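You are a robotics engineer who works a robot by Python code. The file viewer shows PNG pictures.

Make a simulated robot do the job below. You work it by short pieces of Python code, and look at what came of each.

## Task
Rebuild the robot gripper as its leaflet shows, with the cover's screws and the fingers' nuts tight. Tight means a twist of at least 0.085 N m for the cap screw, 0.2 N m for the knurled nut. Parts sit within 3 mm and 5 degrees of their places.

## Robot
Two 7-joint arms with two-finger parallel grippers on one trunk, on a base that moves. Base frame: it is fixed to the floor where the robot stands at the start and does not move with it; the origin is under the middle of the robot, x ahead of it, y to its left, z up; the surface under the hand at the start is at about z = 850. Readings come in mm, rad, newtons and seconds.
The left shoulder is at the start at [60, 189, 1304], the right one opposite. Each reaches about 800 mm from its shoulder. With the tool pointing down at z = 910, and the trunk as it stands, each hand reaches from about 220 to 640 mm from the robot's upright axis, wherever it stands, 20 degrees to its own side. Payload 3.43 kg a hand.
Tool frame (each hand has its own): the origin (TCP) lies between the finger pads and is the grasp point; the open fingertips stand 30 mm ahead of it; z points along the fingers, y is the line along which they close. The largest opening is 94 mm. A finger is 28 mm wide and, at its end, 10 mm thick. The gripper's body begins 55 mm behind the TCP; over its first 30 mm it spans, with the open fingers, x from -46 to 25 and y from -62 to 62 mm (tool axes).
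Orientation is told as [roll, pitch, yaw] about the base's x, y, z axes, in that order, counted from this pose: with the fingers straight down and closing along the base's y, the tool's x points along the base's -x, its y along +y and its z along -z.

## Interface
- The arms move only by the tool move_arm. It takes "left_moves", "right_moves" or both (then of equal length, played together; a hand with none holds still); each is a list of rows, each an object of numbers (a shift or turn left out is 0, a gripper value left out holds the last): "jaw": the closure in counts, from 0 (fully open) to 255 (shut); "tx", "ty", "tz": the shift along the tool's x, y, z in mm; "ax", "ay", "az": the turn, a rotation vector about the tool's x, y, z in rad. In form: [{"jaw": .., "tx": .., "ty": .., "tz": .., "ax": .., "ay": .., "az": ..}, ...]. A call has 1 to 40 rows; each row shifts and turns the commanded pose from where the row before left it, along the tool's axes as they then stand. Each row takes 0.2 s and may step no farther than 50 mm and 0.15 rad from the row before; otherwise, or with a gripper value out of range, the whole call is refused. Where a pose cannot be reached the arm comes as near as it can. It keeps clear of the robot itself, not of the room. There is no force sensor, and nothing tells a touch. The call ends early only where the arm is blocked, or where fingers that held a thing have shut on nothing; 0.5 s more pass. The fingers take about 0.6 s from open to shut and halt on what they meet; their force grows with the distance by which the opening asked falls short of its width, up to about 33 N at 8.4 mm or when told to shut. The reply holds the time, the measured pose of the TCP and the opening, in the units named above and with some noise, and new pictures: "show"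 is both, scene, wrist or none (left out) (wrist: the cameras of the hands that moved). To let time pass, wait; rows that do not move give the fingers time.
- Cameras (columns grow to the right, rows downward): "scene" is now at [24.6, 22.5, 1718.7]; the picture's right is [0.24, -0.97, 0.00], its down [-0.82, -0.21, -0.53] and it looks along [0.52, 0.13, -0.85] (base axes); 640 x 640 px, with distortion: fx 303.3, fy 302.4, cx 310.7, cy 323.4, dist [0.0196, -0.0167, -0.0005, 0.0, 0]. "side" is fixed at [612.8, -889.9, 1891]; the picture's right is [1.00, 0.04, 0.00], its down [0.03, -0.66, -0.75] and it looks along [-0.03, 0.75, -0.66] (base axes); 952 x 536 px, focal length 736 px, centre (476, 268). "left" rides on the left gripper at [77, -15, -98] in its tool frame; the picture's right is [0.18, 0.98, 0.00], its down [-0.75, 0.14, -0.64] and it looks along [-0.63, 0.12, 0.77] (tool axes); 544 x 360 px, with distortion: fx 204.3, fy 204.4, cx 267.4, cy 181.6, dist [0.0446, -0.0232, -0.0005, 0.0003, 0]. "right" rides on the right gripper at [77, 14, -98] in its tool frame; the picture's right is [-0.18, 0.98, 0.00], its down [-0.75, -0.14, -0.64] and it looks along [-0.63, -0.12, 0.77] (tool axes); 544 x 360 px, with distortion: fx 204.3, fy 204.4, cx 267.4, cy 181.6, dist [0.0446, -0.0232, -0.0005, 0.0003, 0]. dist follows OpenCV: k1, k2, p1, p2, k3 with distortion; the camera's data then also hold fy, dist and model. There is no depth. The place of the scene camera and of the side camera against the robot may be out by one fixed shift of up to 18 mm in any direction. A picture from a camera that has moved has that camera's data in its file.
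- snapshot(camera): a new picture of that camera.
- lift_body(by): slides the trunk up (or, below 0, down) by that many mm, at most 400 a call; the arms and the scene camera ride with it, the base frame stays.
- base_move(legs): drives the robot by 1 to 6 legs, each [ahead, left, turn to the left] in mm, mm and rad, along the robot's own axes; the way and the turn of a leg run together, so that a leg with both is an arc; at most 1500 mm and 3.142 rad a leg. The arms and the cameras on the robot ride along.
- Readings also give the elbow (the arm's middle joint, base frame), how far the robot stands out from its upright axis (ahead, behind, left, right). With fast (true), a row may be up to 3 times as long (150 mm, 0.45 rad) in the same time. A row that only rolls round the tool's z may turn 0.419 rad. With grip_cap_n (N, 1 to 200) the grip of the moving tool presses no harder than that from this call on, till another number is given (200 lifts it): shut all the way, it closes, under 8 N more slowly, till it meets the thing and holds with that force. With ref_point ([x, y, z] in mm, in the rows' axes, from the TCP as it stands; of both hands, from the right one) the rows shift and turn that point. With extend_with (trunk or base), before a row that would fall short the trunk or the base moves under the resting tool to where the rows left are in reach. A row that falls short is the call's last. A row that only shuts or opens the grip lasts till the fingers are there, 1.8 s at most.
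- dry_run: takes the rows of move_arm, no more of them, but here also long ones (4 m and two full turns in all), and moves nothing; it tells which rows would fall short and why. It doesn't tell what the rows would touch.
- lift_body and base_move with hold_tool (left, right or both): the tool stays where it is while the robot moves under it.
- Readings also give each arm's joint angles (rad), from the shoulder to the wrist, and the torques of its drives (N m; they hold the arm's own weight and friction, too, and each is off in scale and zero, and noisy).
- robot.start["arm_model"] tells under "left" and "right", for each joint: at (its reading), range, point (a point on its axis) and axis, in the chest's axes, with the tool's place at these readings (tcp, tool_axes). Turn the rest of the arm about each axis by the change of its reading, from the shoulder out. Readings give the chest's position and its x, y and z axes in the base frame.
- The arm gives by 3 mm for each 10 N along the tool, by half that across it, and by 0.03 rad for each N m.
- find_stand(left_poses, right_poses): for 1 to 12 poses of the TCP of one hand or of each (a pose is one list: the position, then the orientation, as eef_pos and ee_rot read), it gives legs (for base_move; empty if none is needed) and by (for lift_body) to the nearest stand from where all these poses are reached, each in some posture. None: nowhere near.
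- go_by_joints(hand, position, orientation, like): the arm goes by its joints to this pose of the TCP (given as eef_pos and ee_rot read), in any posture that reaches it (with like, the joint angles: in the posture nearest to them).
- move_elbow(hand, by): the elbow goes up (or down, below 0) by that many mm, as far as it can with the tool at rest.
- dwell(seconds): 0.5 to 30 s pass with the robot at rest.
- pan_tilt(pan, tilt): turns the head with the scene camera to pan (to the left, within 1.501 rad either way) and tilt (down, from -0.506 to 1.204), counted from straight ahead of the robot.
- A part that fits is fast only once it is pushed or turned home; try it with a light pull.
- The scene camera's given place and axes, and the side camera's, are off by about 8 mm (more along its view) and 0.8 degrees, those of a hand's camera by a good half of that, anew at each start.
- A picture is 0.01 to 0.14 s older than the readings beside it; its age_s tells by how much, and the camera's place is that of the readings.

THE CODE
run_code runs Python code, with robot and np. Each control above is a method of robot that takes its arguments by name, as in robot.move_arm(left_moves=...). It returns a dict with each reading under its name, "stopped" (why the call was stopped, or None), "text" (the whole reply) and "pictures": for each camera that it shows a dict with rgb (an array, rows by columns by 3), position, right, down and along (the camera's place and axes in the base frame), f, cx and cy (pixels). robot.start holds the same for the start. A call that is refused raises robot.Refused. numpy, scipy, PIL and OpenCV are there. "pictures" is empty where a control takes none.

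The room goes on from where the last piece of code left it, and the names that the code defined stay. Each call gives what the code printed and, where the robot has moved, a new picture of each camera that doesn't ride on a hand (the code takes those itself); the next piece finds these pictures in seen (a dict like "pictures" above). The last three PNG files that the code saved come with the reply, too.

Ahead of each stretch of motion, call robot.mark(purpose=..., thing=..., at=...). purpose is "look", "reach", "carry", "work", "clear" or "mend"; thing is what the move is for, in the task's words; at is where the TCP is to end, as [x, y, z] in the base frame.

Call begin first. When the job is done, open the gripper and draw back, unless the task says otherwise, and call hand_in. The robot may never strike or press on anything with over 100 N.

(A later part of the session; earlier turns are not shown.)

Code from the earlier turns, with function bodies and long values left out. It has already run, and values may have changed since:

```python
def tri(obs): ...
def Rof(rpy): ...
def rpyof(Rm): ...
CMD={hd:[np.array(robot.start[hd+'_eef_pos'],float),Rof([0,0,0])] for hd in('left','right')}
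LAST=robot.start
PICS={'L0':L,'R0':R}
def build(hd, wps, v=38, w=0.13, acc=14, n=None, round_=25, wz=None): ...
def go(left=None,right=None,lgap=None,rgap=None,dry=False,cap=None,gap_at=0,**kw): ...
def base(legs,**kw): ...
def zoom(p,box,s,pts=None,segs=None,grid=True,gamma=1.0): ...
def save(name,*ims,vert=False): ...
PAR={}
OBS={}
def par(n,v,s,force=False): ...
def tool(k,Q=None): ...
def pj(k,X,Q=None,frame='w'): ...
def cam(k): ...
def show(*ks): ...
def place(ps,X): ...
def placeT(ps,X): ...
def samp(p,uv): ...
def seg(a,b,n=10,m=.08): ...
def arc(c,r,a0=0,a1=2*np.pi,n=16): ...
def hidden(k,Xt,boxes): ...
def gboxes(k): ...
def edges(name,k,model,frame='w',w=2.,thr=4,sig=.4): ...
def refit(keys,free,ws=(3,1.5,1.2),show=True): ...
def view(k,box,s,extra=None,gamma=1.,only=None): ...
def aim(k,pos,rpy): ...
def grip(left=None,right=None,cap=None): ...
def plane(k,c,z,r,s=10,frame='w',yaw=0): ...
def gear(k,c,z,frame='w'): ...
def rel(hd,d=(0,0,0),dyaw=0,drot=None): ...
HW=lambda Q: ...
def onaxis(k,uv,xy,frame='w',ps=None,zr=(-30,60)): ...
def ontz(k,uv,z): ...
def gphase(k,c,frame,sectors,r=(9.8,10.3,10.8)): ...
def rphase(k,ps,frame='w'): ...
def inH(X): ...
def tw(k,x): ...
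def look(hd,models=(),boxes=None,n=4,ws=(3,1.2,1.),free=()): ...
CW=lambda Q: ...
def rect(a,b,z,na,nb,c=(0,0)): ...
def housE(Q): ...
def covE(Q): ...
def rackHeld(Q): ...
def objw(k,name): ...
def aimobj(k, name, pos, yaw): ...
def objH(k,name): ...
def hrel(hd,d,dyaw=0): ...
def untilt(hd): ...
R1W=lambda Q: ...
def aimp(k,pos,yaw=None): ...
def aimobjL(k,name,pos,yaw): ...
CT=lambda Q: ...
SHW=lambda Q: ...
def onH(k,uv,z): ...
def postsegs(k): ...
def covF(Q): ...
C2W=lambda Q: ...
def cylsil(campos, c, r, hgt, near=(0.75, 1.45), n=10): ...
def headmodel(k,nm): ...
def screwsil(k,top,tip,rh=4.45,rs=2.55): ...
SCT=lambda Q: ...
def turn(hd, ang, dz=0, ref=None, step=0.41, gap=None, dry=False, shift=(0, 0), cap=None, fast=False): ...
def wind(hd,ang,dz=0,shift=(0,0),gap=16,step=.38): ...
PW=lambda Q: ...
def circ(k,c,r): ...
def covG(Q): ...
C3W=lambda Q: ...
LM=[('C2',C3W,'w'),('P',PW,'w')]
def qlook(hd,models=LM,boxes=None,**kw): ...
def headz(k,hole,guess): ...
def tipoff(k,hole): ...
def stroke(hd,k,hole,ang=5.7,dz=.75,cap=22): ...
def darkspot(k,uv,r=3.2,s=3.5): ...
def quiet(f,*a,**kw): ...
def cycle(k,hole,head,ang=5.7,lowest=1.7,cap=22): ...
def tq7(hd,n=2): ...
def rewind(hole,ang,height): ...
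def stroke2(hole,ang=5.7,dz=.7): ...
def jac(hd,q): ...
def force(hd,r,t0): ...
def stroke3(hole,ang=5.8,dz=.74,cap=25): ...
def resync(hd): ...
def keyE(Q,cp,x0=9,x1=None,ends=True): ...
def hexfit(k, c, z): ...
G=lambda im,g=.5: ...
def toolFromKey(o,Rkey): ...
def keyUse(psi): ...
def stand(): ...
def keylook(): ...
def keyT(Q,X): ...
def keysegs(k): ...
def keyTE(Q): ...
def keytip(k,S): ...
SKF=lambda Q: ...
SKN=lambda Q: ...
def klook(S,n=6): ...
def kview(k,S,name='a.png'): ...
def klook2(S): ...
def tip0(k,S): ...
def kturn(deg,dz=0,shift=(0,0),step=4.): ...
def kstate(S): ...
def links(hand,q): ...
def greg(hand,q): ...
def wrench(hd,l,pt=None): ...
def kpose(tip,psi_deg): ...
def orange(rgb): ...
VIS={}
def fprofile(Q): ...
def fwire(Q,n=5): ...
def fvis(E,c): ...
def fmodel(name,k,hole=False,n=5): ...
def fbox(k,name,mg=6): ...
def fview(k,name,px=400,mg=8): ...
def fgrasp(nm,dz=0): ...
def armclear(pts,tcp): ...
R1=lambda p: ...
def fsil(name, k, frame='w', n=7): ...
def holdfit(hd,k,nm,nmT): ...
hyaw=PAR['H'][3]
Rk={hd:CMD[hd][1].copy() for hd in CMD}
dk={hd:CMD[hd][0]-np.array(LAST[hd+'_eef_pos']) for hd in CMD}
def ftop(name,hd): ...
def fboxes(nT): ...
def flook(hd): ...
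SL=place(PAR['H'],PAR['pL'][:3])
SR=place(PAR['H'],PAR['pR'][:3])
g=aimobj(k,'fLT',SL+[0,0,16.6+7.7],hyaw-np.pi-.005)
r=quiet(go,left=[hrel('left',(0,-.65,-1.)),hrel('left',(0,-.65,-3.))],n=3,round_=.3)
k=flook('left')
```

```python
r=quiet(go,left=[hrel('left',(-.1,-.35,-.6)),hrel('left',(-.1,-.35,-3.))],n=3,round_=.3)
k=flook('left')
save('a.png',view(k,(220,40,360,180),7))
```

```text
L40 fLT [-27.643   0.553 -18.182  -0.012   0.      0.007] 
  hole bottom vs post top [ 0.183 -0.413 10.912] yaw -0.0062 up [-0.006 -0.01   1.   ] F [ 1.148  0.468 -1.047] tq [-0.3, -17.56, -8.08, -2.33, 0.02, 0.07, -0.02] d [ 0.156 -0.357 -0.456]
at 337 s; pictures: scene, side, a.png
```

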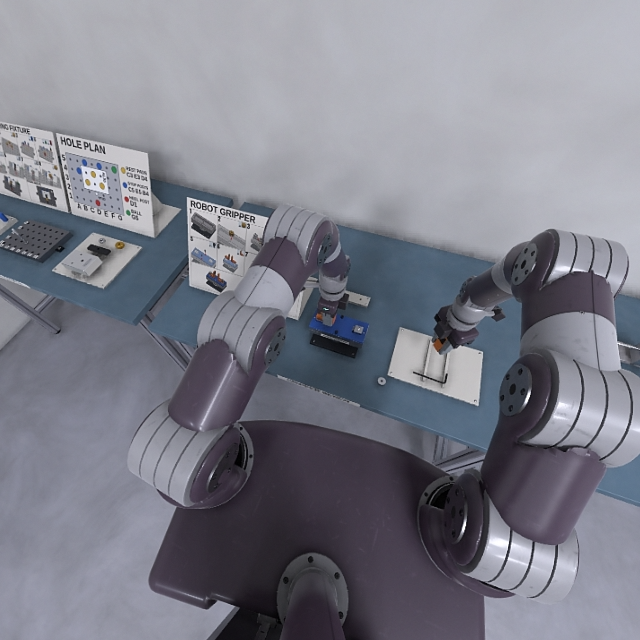

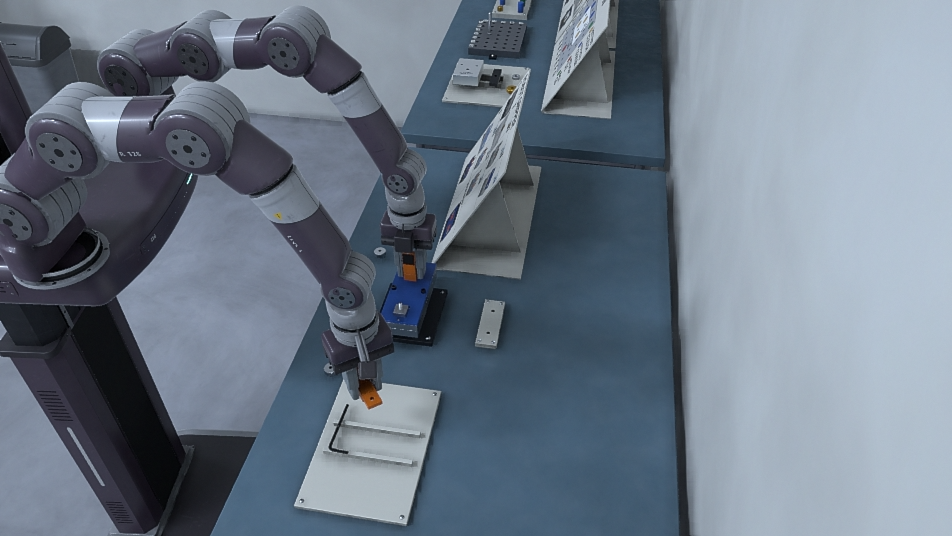

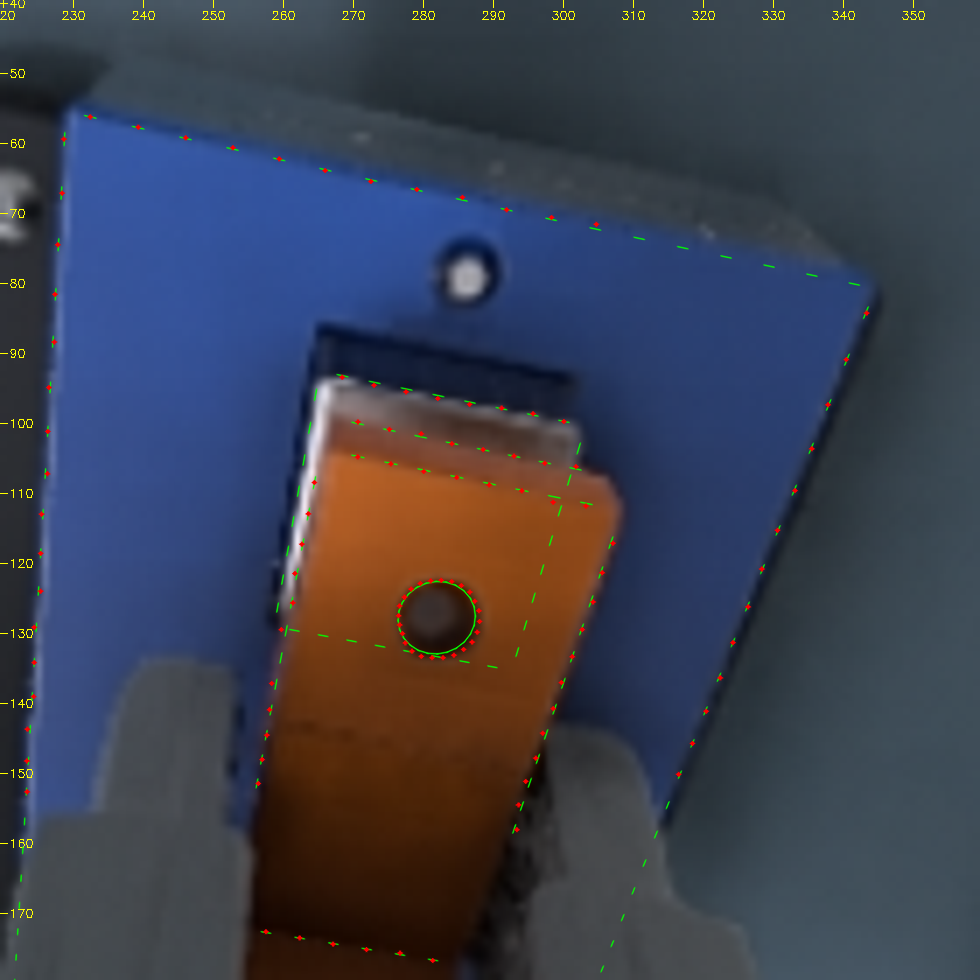

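```python
r=quiet(go,left=[hrel('left',(-.25,.3,-1.5)),hrel('left',(-.25,.3,-5.))],n=3,round_=.5)
k=flook('left'); o,A=objw(k,'fLT'); b=inH(o-A[:,2]*7.7)-PAR['pL'][:3]
if b[2]<7 and wrench('left',LAST)[0][2]>-4:
    r=quiet(go,left=[hrel('left',(-b[0]*.7,-b[1]*.7,-b[2]-.3))],n=3)
    k=flook('left')
save('a.png',view(k,(220,40,360,180),7))
```

```text
L41 fLT [-27.694   0.427 -18.03   -0.017   0.      0.01 ] 
  hole bottom vs post top [-0.109 -0.424  6.41 ] yaw -0.014 up [-0.005 -0.011  1.   ] F [ 0.523  0.544 -0.428] tq [0.09, -17.87, -8.26, -2.3, 0.08, -0.01, -0.12] d [ 0.852 -0.698 -0.237]
L42 fLT [-27.523   0.778 -18.553  -0.013  -0.      0.002] 
  hole bottom vs post top [-0.99  -0.075  0.459] yaw -0.0091 up [-0.006 -0.005  1.   ] F [ 1.583  0.251 -6.7  ] tq [-0.45, -13.98, -6.45, -1.79, 0.06, 0.16, -0.03] d [-0.209  0.379  0.104]
at 339 s; pictures: scene, side, a.png
```

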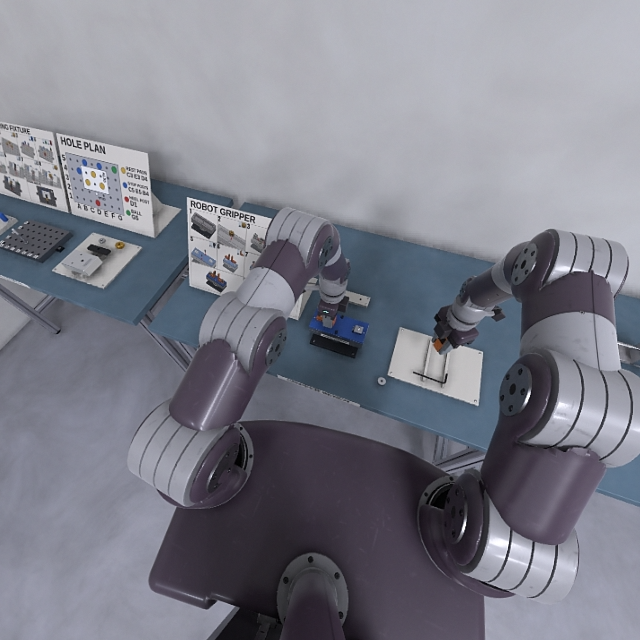

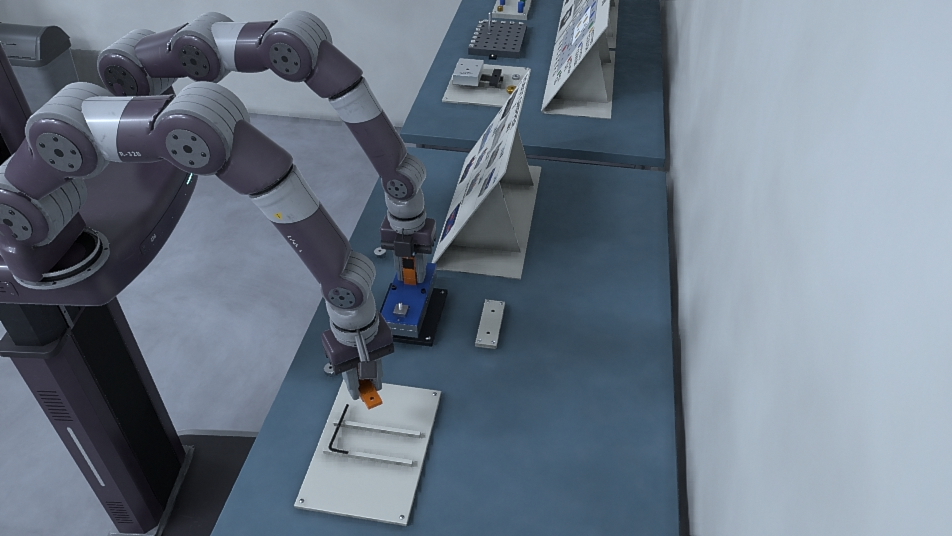

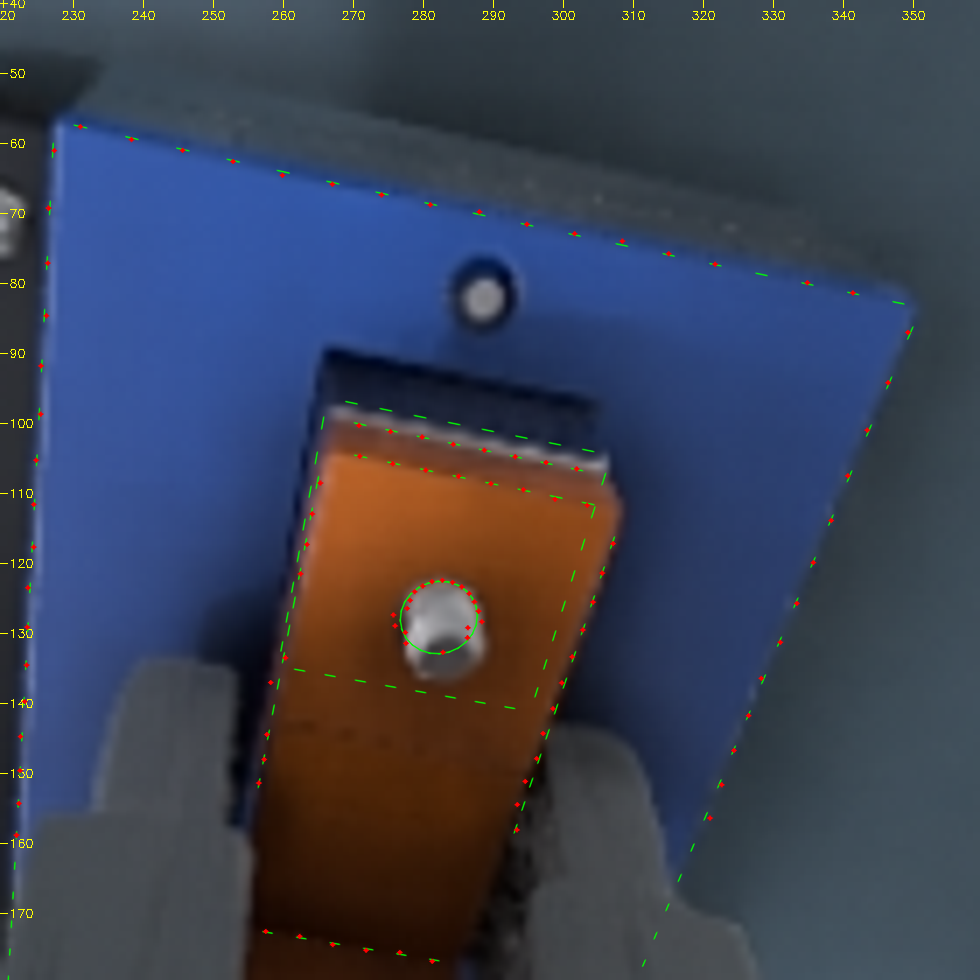

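```python
ims=[]
for k,gp in(('R122',27.5),('R120',42.6)):
    sg=[]
    for s in(-1,1):
        for th in(10,14,18): sg.append(pj(k,[[14,s*(gp/2+th),z] for z in np.linspace(30,-25,12)],frame='t'))
        for z in(30,10,0,-10,-20): sg.append(pj(k,[[14,s*(gp/2+th),z] for th in(0,18)],frame='t'))
    ims.append(zoom(PICS[k],(170,110,345,225),9,segs=sg,gamma=.7))
save('a.png',ims[0]); save('b.png',ims[1])
for nm,X in dict(NL=(354,302,865),NR=(310,-33,865)).items():
    L=[]
    for k,p in PICS.items():
        if p.get('cam') not in('left','right') or 'tp' not in p: continue
        c=cam(k); d=np.array(X)-c['position']
        if d@c['along']<.5*np.linalg.norm(d): continue
        u,v=pj(k,X)[0]
        if not(15<u<530 and 15<v<345): continue
        if hidden(k,((np.array([X],float)-tool(k)[0])@tool(k)[1]),gboxes(k))[0]: continue
        L.append((k,int(u),int(v),int(np.linalg.norm(d)),int(np.degrees(np.arcsin(-d[2]/np.linalg.norm(d))))))
    VIS[nm]=L; print(nm,L)
```

```text
NL [('L0', 202, 59, 392, 71), ('L6', 446, 179, 717, 36), ('R32', 105, 175, 332, 38), ('R33', 102, 177, 326, 37), ('R34', 99, 179, 323, 36), ('R35', 98, 181, 322, 36), ('R37', 81, 168, 317, 37), ('R39', 80, 168, 316, 36), ('R41', 79, 170, 316, 36), ('R43', 79, 169, 314, 36), ('R45', 78, 170, 315, 36), ('R47', 78, 170, 315, 36), ('R49', 78, 170, 314, 36), ('R50', 80, 170, 316, 36), ('R52', 79, 170, 314, 36), ('R53', 79, 171, 315, 36), ('R58', 79, 170, 315, 36), ('R59', 80, 169, 316, 36), ('R66', 73, 107, 290, 44), ('R67', 72, 111, 286, 43), ('R68', 68, 113, 284, 43), ('R69', 64, 114, 281, 42), ('R71', 57, 103, 279, 43), ('R72', 56, 103, 278, 43), ('R74', 57, 104, 278, 43), ('R75', 58, 103, 278, 43), ('R77', 56, 104, 278, 43), ('R78', 56, 103, 277, 43), ('R80', 57, 104, 278, 43), ('R81', 58, 104, 278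, 43), ('R83', 56, 103, 277, 43), ('R84', 57, 103, 278, 43), ('R86', 56, 105, 276, 43), ('R87', 56, 105, 276, 42)]
NR [('L7', 478, 120, 641, 41), ('R9', 24, 60, 273, 43), ('R10', 21, 62, 274, 43), ('R11', 21, 66, 272, 42), ('R12', 19, 65, 272, 42), ('R13', 16, 63, 270, 42), ('R15', 44, 54, 292, 46), ('L22', 171, 178, 287, 44), ('L23', 168, 184, 278, 43), ('L24', 167, 186, 275, 42), ('L25', 167, 186, 275, 42), ('L26', 167, 186, 276, 42), ('L27', 166, 188, 273, 42), ('L28', 164, 192, 268, 40), ('L29', 163, 193, 267, 40), ('L30', 148, 174, 419, 43), ('R20', 390, 148, 297, 47), ('R31', 445, 189, 378, 34), ('L31', 70, 72, 312, 48), ('L36', 76, 76, 311, 48)]
at 339 s; pictures: a.png, b.png
```

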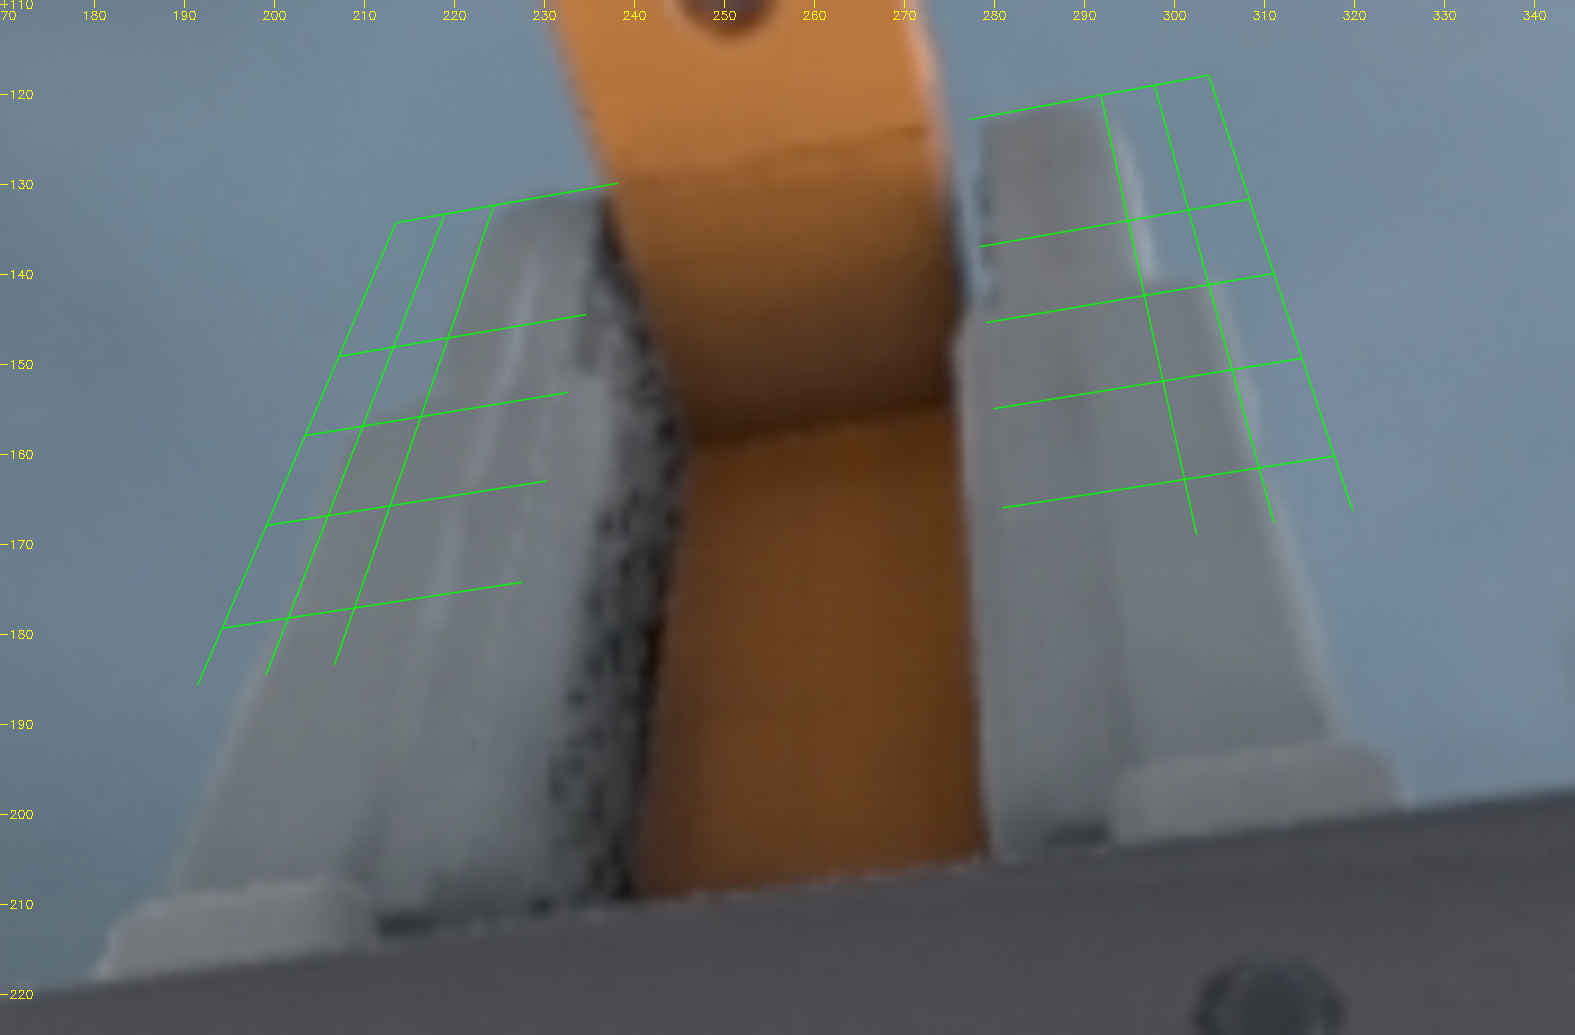

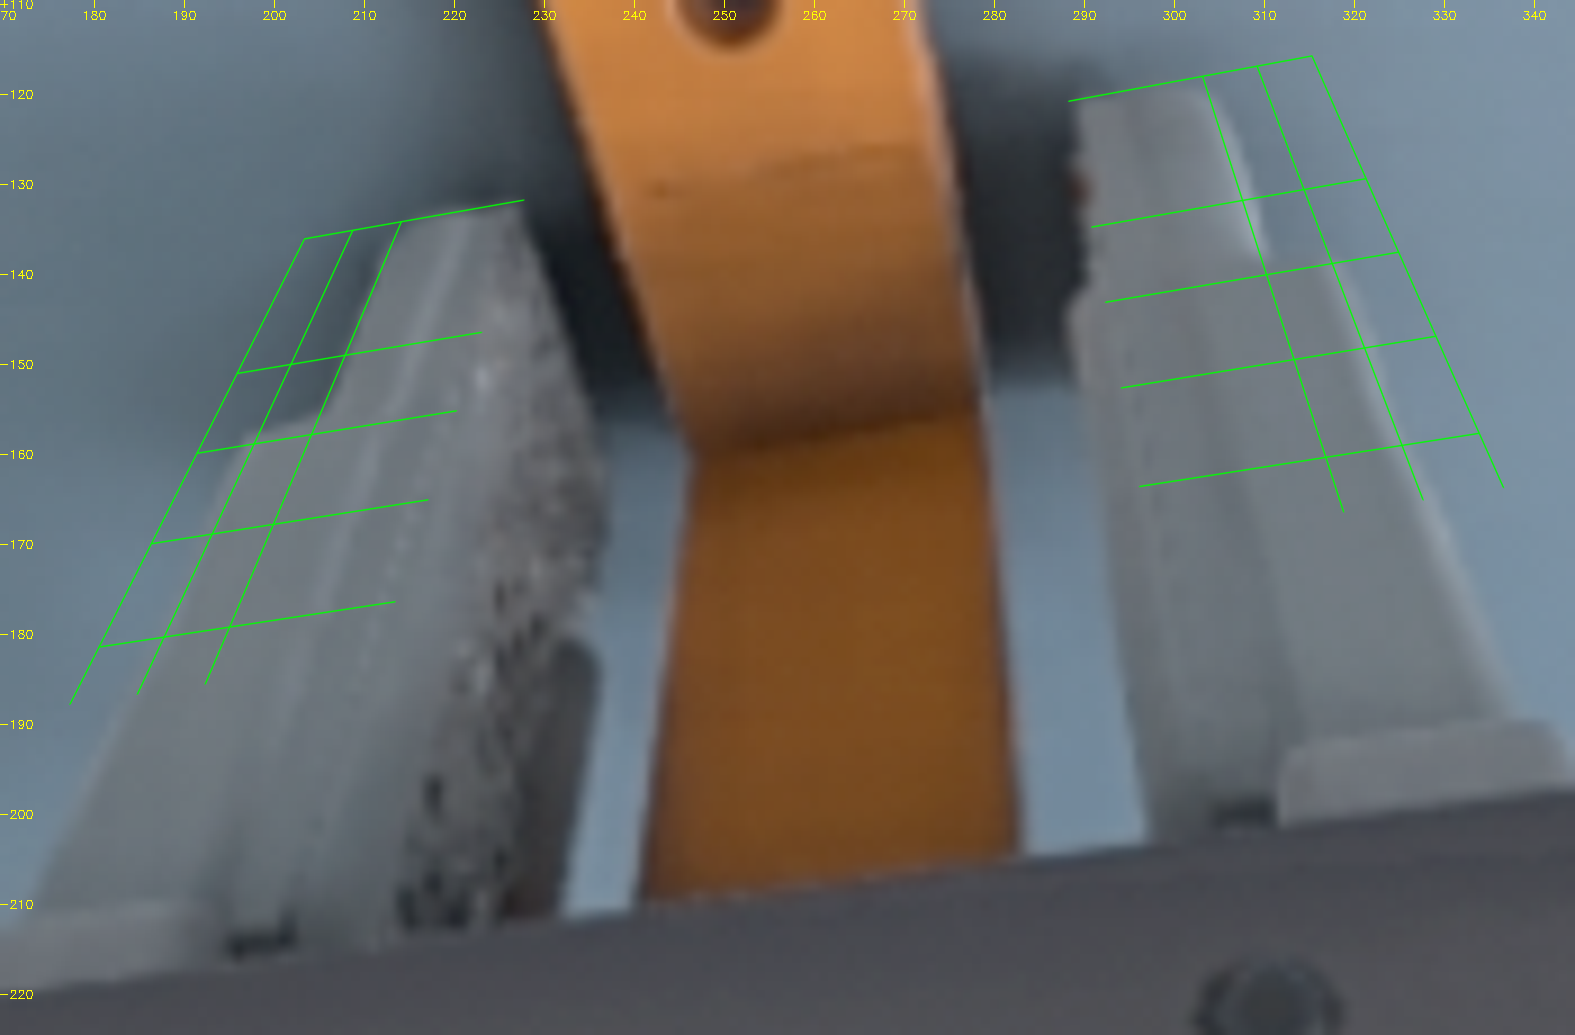

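```python
NK=dict(NL=['L0','R34','R66','R86'],NR=['R9','L22','L28','R20','R31','L36'])
for nm,fn in(('NL','a.png'),('NR','b.png')):
    ims=[]
    for k in NK[nm]:
        u,v=[(a[1],a[2]) for a in VIS[nm] if a[0]==k][0]; u=max(u,24)
        ims.append(zoom(PICS[k],(u-24,v-24,u+24,v+24),8 if nm=='NL' else 6,gamma=.8))
    save(fn,*ims)
```

```text
at 339 s; pictures: a.png, b.png
```

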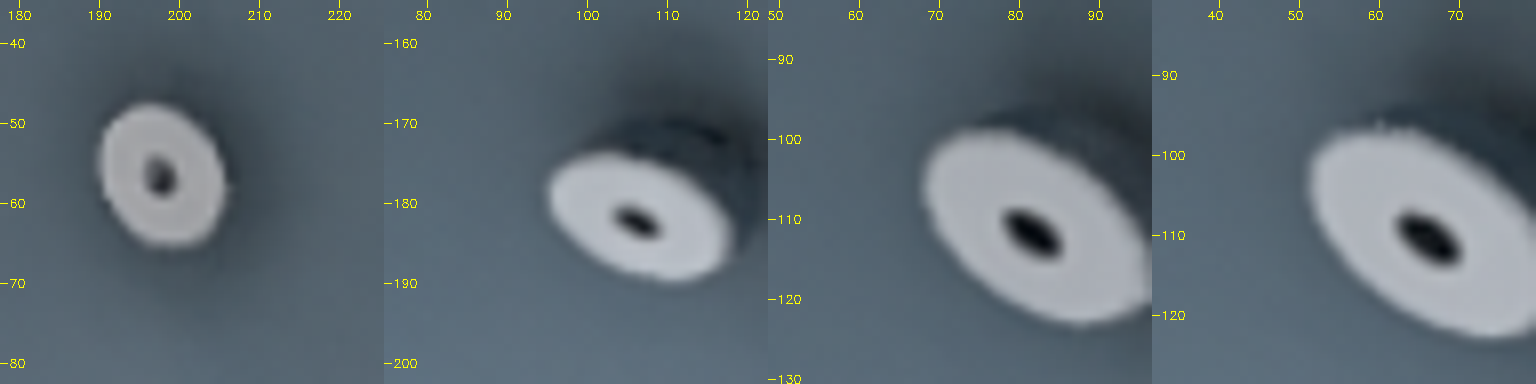

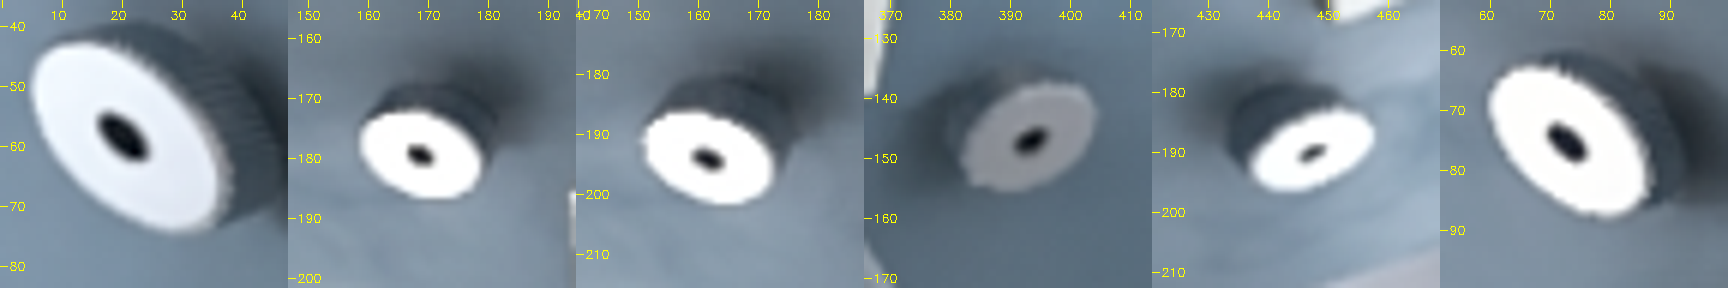

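```python
A_=lambda *a:np.array(a,float)
nL,e=tri([(cam('L0'),A_(197.6,56.6)),(cam('R34'),A_(106.3,182.3)),(cam('R66'),A_(81.7,111.8)),(cam('R86'),A_(66.2,110.5))]); print(nL,e)
nR,e=tri([(cam('R9'),A_(20.2,58.4)),(cam('L22'),A_(168.5,179.4)),(cam('L28'),A_(161.6,194)),(cam('R20'),A_(393.3,147)),(cam('R31'),A_(447.3,190)),(cam('L36'),A_(73,75.7))]); print(nR,e)
par('NL',nL,[2,2,2],force=True); par('NR',nR,[2,2,2],force=True); par('nd',[12.5,3.1,10],[2,.5,3],force=True)
def nmodel(nm): return lambda Q:np.concatenate([arc(Q[nm],Q['nd'][0],n=32),arc(Q[nm],Q['nd'][1],n=10)])
nk=[]
for nm in NK:
    for k in NK[nm]: edges(nm,k,nmodel(nm),w=2); nk.append(nm+'@'+k)
refit(nk,['NL','NR','nd'],ws=(2,1.2,1)); show('NL','NR','nd')
for nm,fn in(('NL','a.png'),('NR','b.png')):
    ims=[]
    for k in NK[nm][-4:] if nm=='NL' else ['R9','L28','R31','L36']:
        u,v=pj(k,PAR[nm]-[0,0,5])[0].astype(int); u=max(u,26)
        ims.append(view(k,(u-26,v-24,u+26,v+24),8,gamma=.6,only=[nm],extra=[circ(k,PAR[nm]-[0,0,10],PAR['nd'][0])]))
    save(fn,*ims)
```

```text
[351.773 294.631 865.785] [array([0., 0.]), array([0.1, 0. ]), array([-0.,  0.]), array([-0., -0.])]
[307.195 -34.232 865.565] [array([-0.2, -0.1]), array([0.4, 0.1]), array([ 0. , -0.1]), array([0.2, 0. ]), array([-0.1,  0. ]), array([-0.2, -0.2])]
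{'NL@L0': (42, 0.14), 'NL@R34': (37, 0.2), 'NL@R66': (32, 0.14), 'NL@R86': (31, 0.13), 'NR@R9': (42, 0.22), 'NR@L22': (42, 0.16), 'NR@L28': (42, 0.13), 'NR@R20': (36, 0.22), 'NR@R31': (42, 0.23), 'NR@L36': (42, 0.2)}
NL [351.752 294.674 865.628] sd [0.086 0.094 0.119]
NR [307.16  -34.362 865.455] sd [0.063 0.08  0.089]
nd [11.651  2.891 10.   ] sd [0.034 0.051 3.   ]
at 339 s; pictures: a.png, b.png
```

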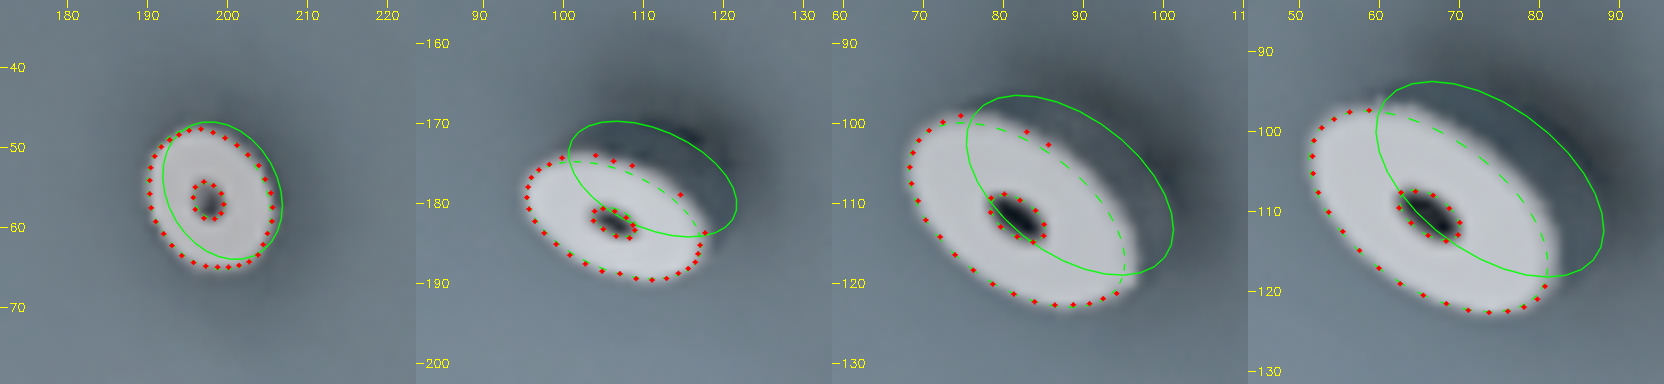

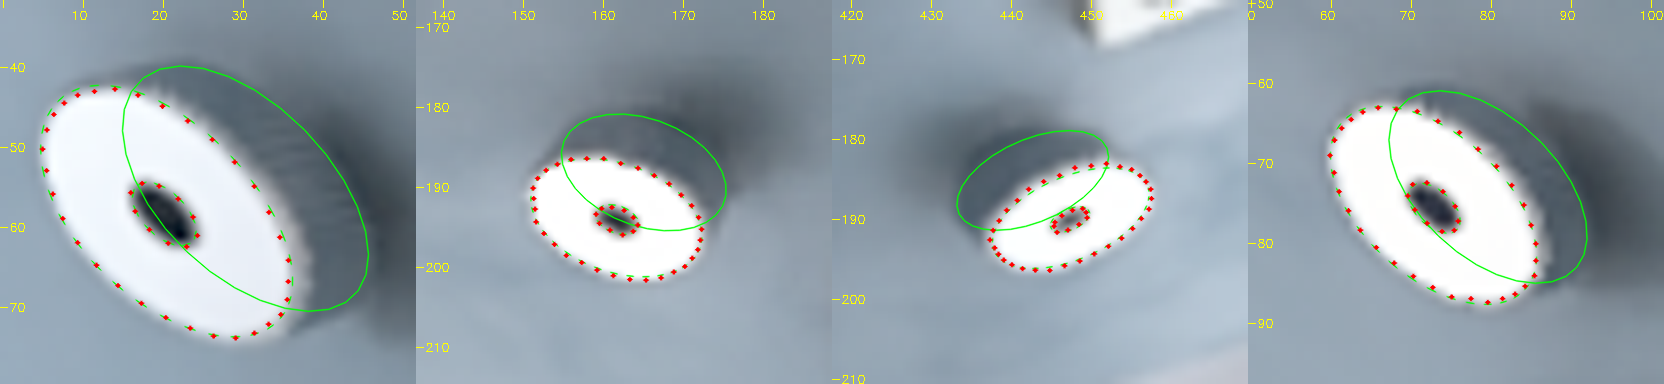

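```python
robot.mark(purpose='clear',thing='left finger of the gripper',at=R1(hrel('left',(40,0,26))[0]))
r=quiet(go,left=[rel('left',(0,0,1.5))],lgap=40,n=2); print(LAST['left_finger_gap'])
k=qlook('left',[LM[0]],fboxes('fLT'),n=6)
o,A=objw(k,'fLT'); par('GL',np.r_[o,hyaw-np.pi,0,0],[1,1,.5,.03,.01,.02],force=True)
def fW(name,k):
    def E(Q):
        w,a,s,b,f,t,h,H,rh=Q['fd']
        return np.concatenate([seg([-a,w,0],[b,w,0],12),seg([-a,-w,0],[b,-w,0],12),seg([-a,-w,0],[-a,w,0],8,.12),seg([b,-w,0],[b,w,0],6,.15),seg([b,-w,H],[b,w,H],6,.15),seg([b,-w,0],[b,-w,H],8),seg([b,w,0],[b,w,H],8)])
    return lambda Q:place(Q[name],E(Q))
edges('GL',k,fW('GL',k),w=2); refit(['GL@'+k],['GL'],ws=(2,1.2,1)); print(inH(PAR['GL'][:3]),PAR['GL'][3]-hyaw+np.pi,PAR['GL'][4:])
save('a.png',view(k,(210,40,360,240),5))
```

```text
40.4
{}
[59.415 -0.257 23.022] 0.0 [0. 0.]
at 340 s; pictures: scene, side, a.png
```

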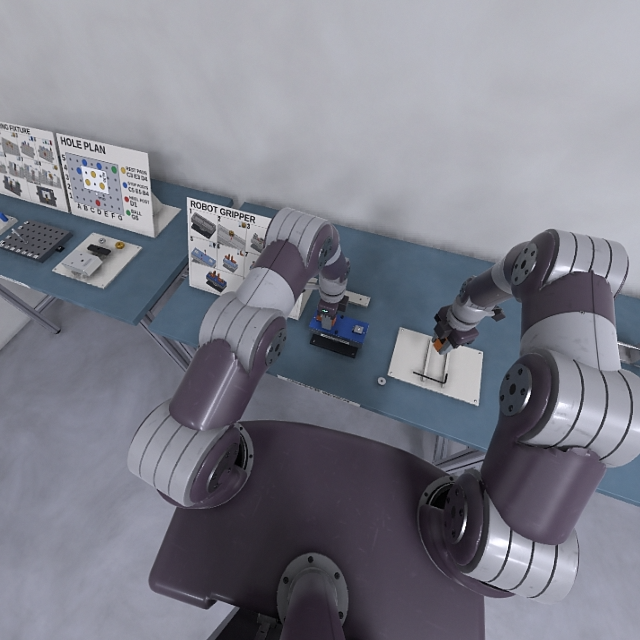

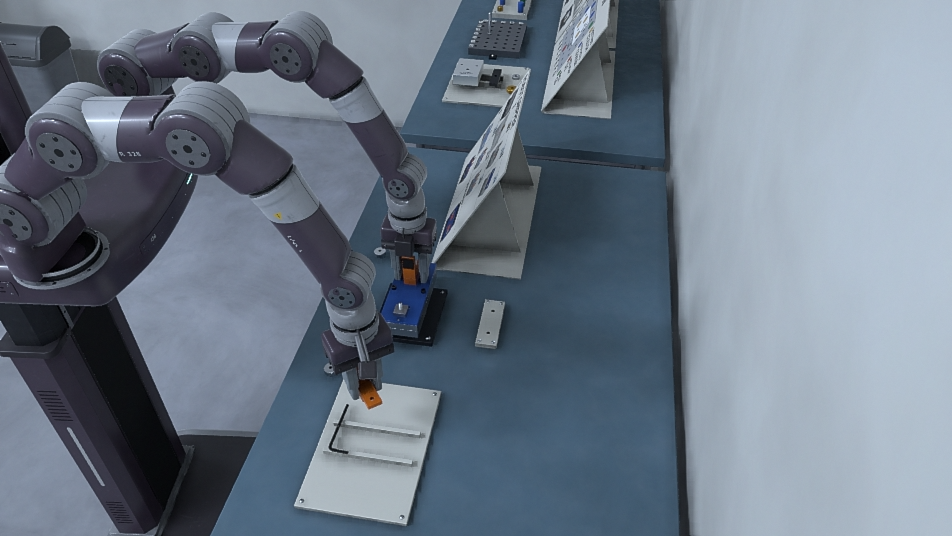

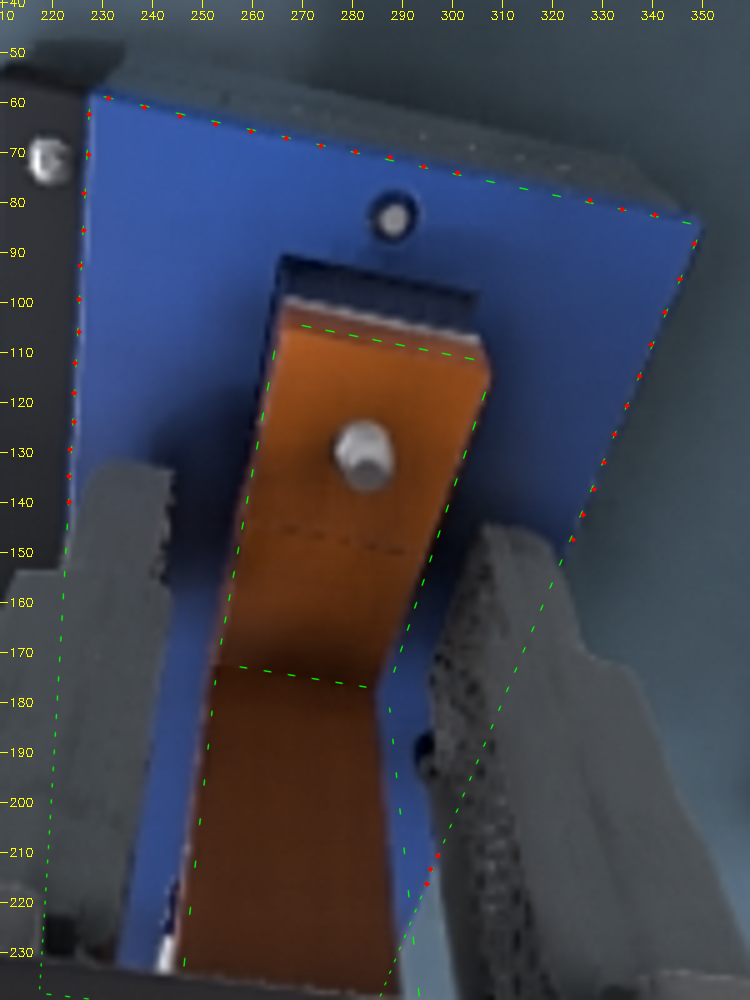

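```python
PICS[k]['boxes']=[]; refit(['GL@'+k],['GL'],ws=(3,2,1.2,1)); print(inH(PAR['GL'][:3]),PAR['GL'][3]-hyaw+np.pi,PAR['GL'][4:])
kR=qlook('right',(),fboxes('fRT')); edges('fRT',kR,ftop('fRT','right'),frame='t',w=2)
for key in [x for x in OBS if x.startswith('fRT@') and x!='fRT@'+kR]: OBS.pop(key)
refit(['fRT@'+kR],['fRT'],ws=(2,1.2,1)); show('fRT')
gR=aimobj(kR,'fRT',SR+[0,0,15.8+7.7+6],hyaw); gR=(gR[0],Rof([0,0,rpyof(gR[1])[2]])); print(gR[0],rpyof(gR[1]))
wl=[hrel('left',(20,0,24)),hrel('left',(52,0,32)),(PAR['NL']+[10,-12,85],[0,0,0.1]),(PAR['NL']+[1.5,0,48],[0,0,0.3])]
wr=[(gR[0]+[-3,-40,24],gR[1]),(gR[0]+[0,0,16],gR[1]),gR]
go(left=wl,right=wr,w=.145,round_=12,dry=True)
PL=build('left',wl,w=.145,round_=12); PR=build('right',wr,w=.145,round_=12,n=len(PL))
for a,b in zip(PL,PR): print(inH(a[0]).round(0),round(rpyof(a[1])[2],2),inH(b[0]).round(0),round(rpyof(b[1])[2],2))
```

```text
{'GL@L43': (48, 0.3)}
[58.79   0.109 23.092] -0.029380341707475388 [0.011 0.003]
{'fRT@R123': (64, 0.24)}
fRT [-31.3349   0.0102 -18.6941   0.0079   0.0002   0.008 ] sd [0.099 0.08  0.295 0.005 0.004 0.006]
[435.842  88.124 973.65 ] [0.    0.    1.436]
18 every row is in reach
[40. -3. 49.] -1.69 [-280.   -4.   82.] 2.1
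[60. -3. 65.] -1.69 [-267.   -4.   83.] 2.06
[86. -0. 70.] -1.65 [-251.   -4.   83.] 2.0
[91.  7. 67.] -1.51 [-234.   -4.   83.] 1.95
[96. 15. 65.] -1.37 [-217.   -4.   83.] 1.9
[101.  22.  62.] -1.23 [-200.   -5.   83.] 1.84
[107.  30.  59.] -1.09 [-183.   -5.   83.] 1.79
[112.  37.  57.] -0.96 [-167.   -5.   83.] 1.74
[117.  45.  54.] -0.82 [-150.   -5.   84.] 1.69
[123.  52.  52.] -0.68 [-133.   -5.   84.] 1.63
[128.  60.  49.] -0.54 [-116.   -6.   84.] 1.58
[133.  67.  47.] -0.4 [-100.   -6.   84.] 1.53
[139.  75.  44.] -0.27 [-83.  -6.  84.] 1.47
[144.  82.  41.] -0.13 [-66.  -6.  83.] 1.44
[149.  90.  39.] 0.01 [-50.  -5.  80.] 1.44
[155.  97.  28.] 0.15 [-34.  -4.  76.] 1.44
[161. 102.  10.] 0.25 [-31.  -4.  66.] 1.44
[163. 105.   0.] 0.3 [-31.  -4.  60.] 1.44
at 340 s; pictures: scene, side
```

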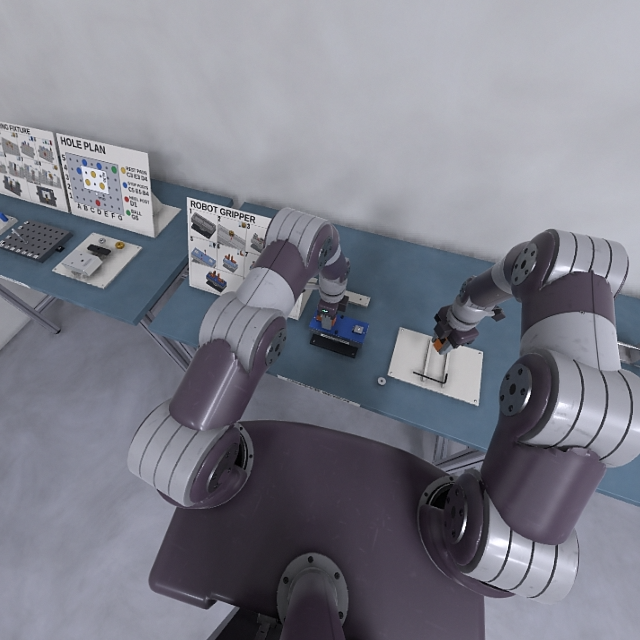

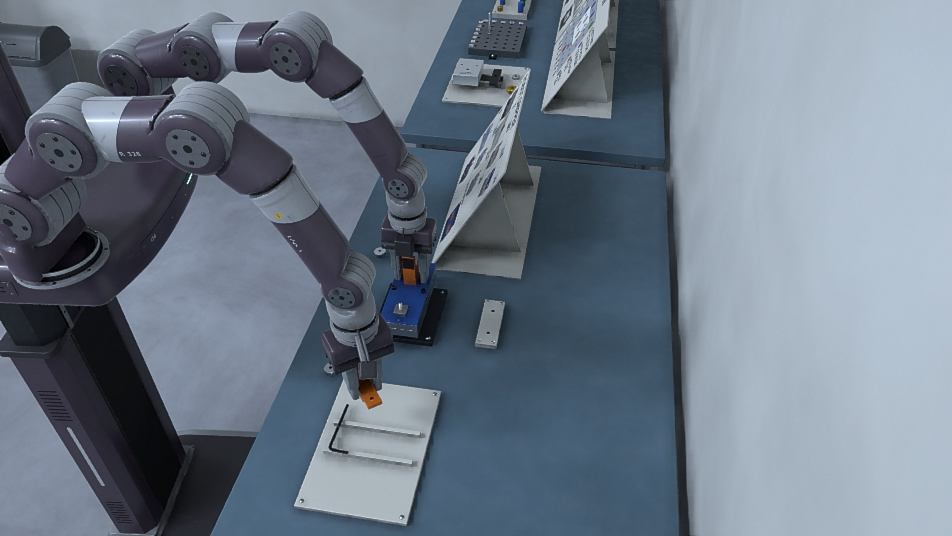

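```python
robot.mark(purpose='carry',thing='right finger of the gripper onto its stud',at=R1(gR[0]-[0,0,22]))
r=go(left=wl,right=wr,w=.145,round_=12); assert not r['stopped']
LM0=LM
PRm=lambda Q:place(Q['H'],place(Q['pR'],rect(Q['pw'][0],Q['pw'][0],0,8,8)))
def flookR():
    hd='right';nT='fRT'
    k=qlook(hd,[LM0[0]],fboxes(nT),n=6,ws=(3,2,1.2,1))
    par('pR2',PAR['pR'][:1],[1.],force='pR2' not in PAR)
    m=lambda Q:place(Q['H'],place(np.r_[Q['pR2'],Q['pR'][1:]],rect(Q['pw'][0],Q['pw'][0],0,8,8)))
    for key in [x for x in OBS if x.startswith(nT+'@') or x.startswith('pR2@')]: OBS.pop(key)
    edges('pR2',k,m,w=2,sig=.5)
    if 'pR2@'+k in OBS: refit(['pR2@'+k,'C2@'+k],['pR2','d_'+k],ws=(2,1.2),show=False)
    edges(nT,k,ftop(nT,hd),frame='t',w=2); refit([nT+'@'+k],[nT],ws=(2,1.2,1),show=False)
    o,A=objw(k,nT); bot=inH(o-A[:,2]*7.7)-np.r_[PAR['pR2'],PAR['pR'][1:3]]; y=(np.arctan2(A[1,0],A[0,0])-hyaw+np.pi/2)%np.pi-np.pi/2
    print(k,nT,PAR[nT],'post x',PAR['pR2'],'\n  hole bottom vs post top',bot,'yaw',round(y,4),'up',A[:,2],'F',wrench(hd,LAST)[0][:3],'d',PAR['d_'+k][:3]); return k,bot,y
k,b,y=flookR()
kL=qlook('left',[('NL',nmodel('NL'),'w')],ws=(4,2,1.2,1)); print(kL,tool(kL)[0]-PAR['NL'],rpyof(tool(kL)[1]),PAR['d_'+kL])
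save('a.png',view(k,(170,10,340,230),4),view(kL,(190,60,360,280),4))
```

```text
t345.0 left [350.0, 293.5, 916.0] [-0.005, 0.001, 0.3] gap 40.4 cmd [353.3 294.7 913.6] [0.  0.  0.3] q [0.101, 1.082, 0.209, 1.705, 0.031, 0.143, 0.168] tq [-0.43, -15.25, -6.94, -0.55, 0.05, 0.17, -0.03]
t345.0 right [432.5, 91.0, 974.5] [0.008, -0.004, 1.434] gap 27.5 cmd [435.8  88.1 973.6] [0.    0.    1.436] q [-0.429, 1.103, 0.295, 1.04, 0.01, 0.703, -1.014] tq [-1.08, -17.9, -9.77, -3.46, -0.21, -0.06, -0.14]
R124 fRT [-31.362   0.052 -18.436   0.008   0.      0.005] post x [-59.864] 
  hole bottom vs post top [ 0.095 -1.475 20.601] yaw 0.0013 up [0.007 0.    1.   ] F [ 0.025 -0.49   0.841] d [ 0.96  -0.166 -0.522]
L44 [-0.964 -0.34  50.049] [-0.004  0.002  0.298] [-0.146  0.742 -0.405  0.     0.     0.   ]
at 345 s; pictures: scene, side, a.png
```

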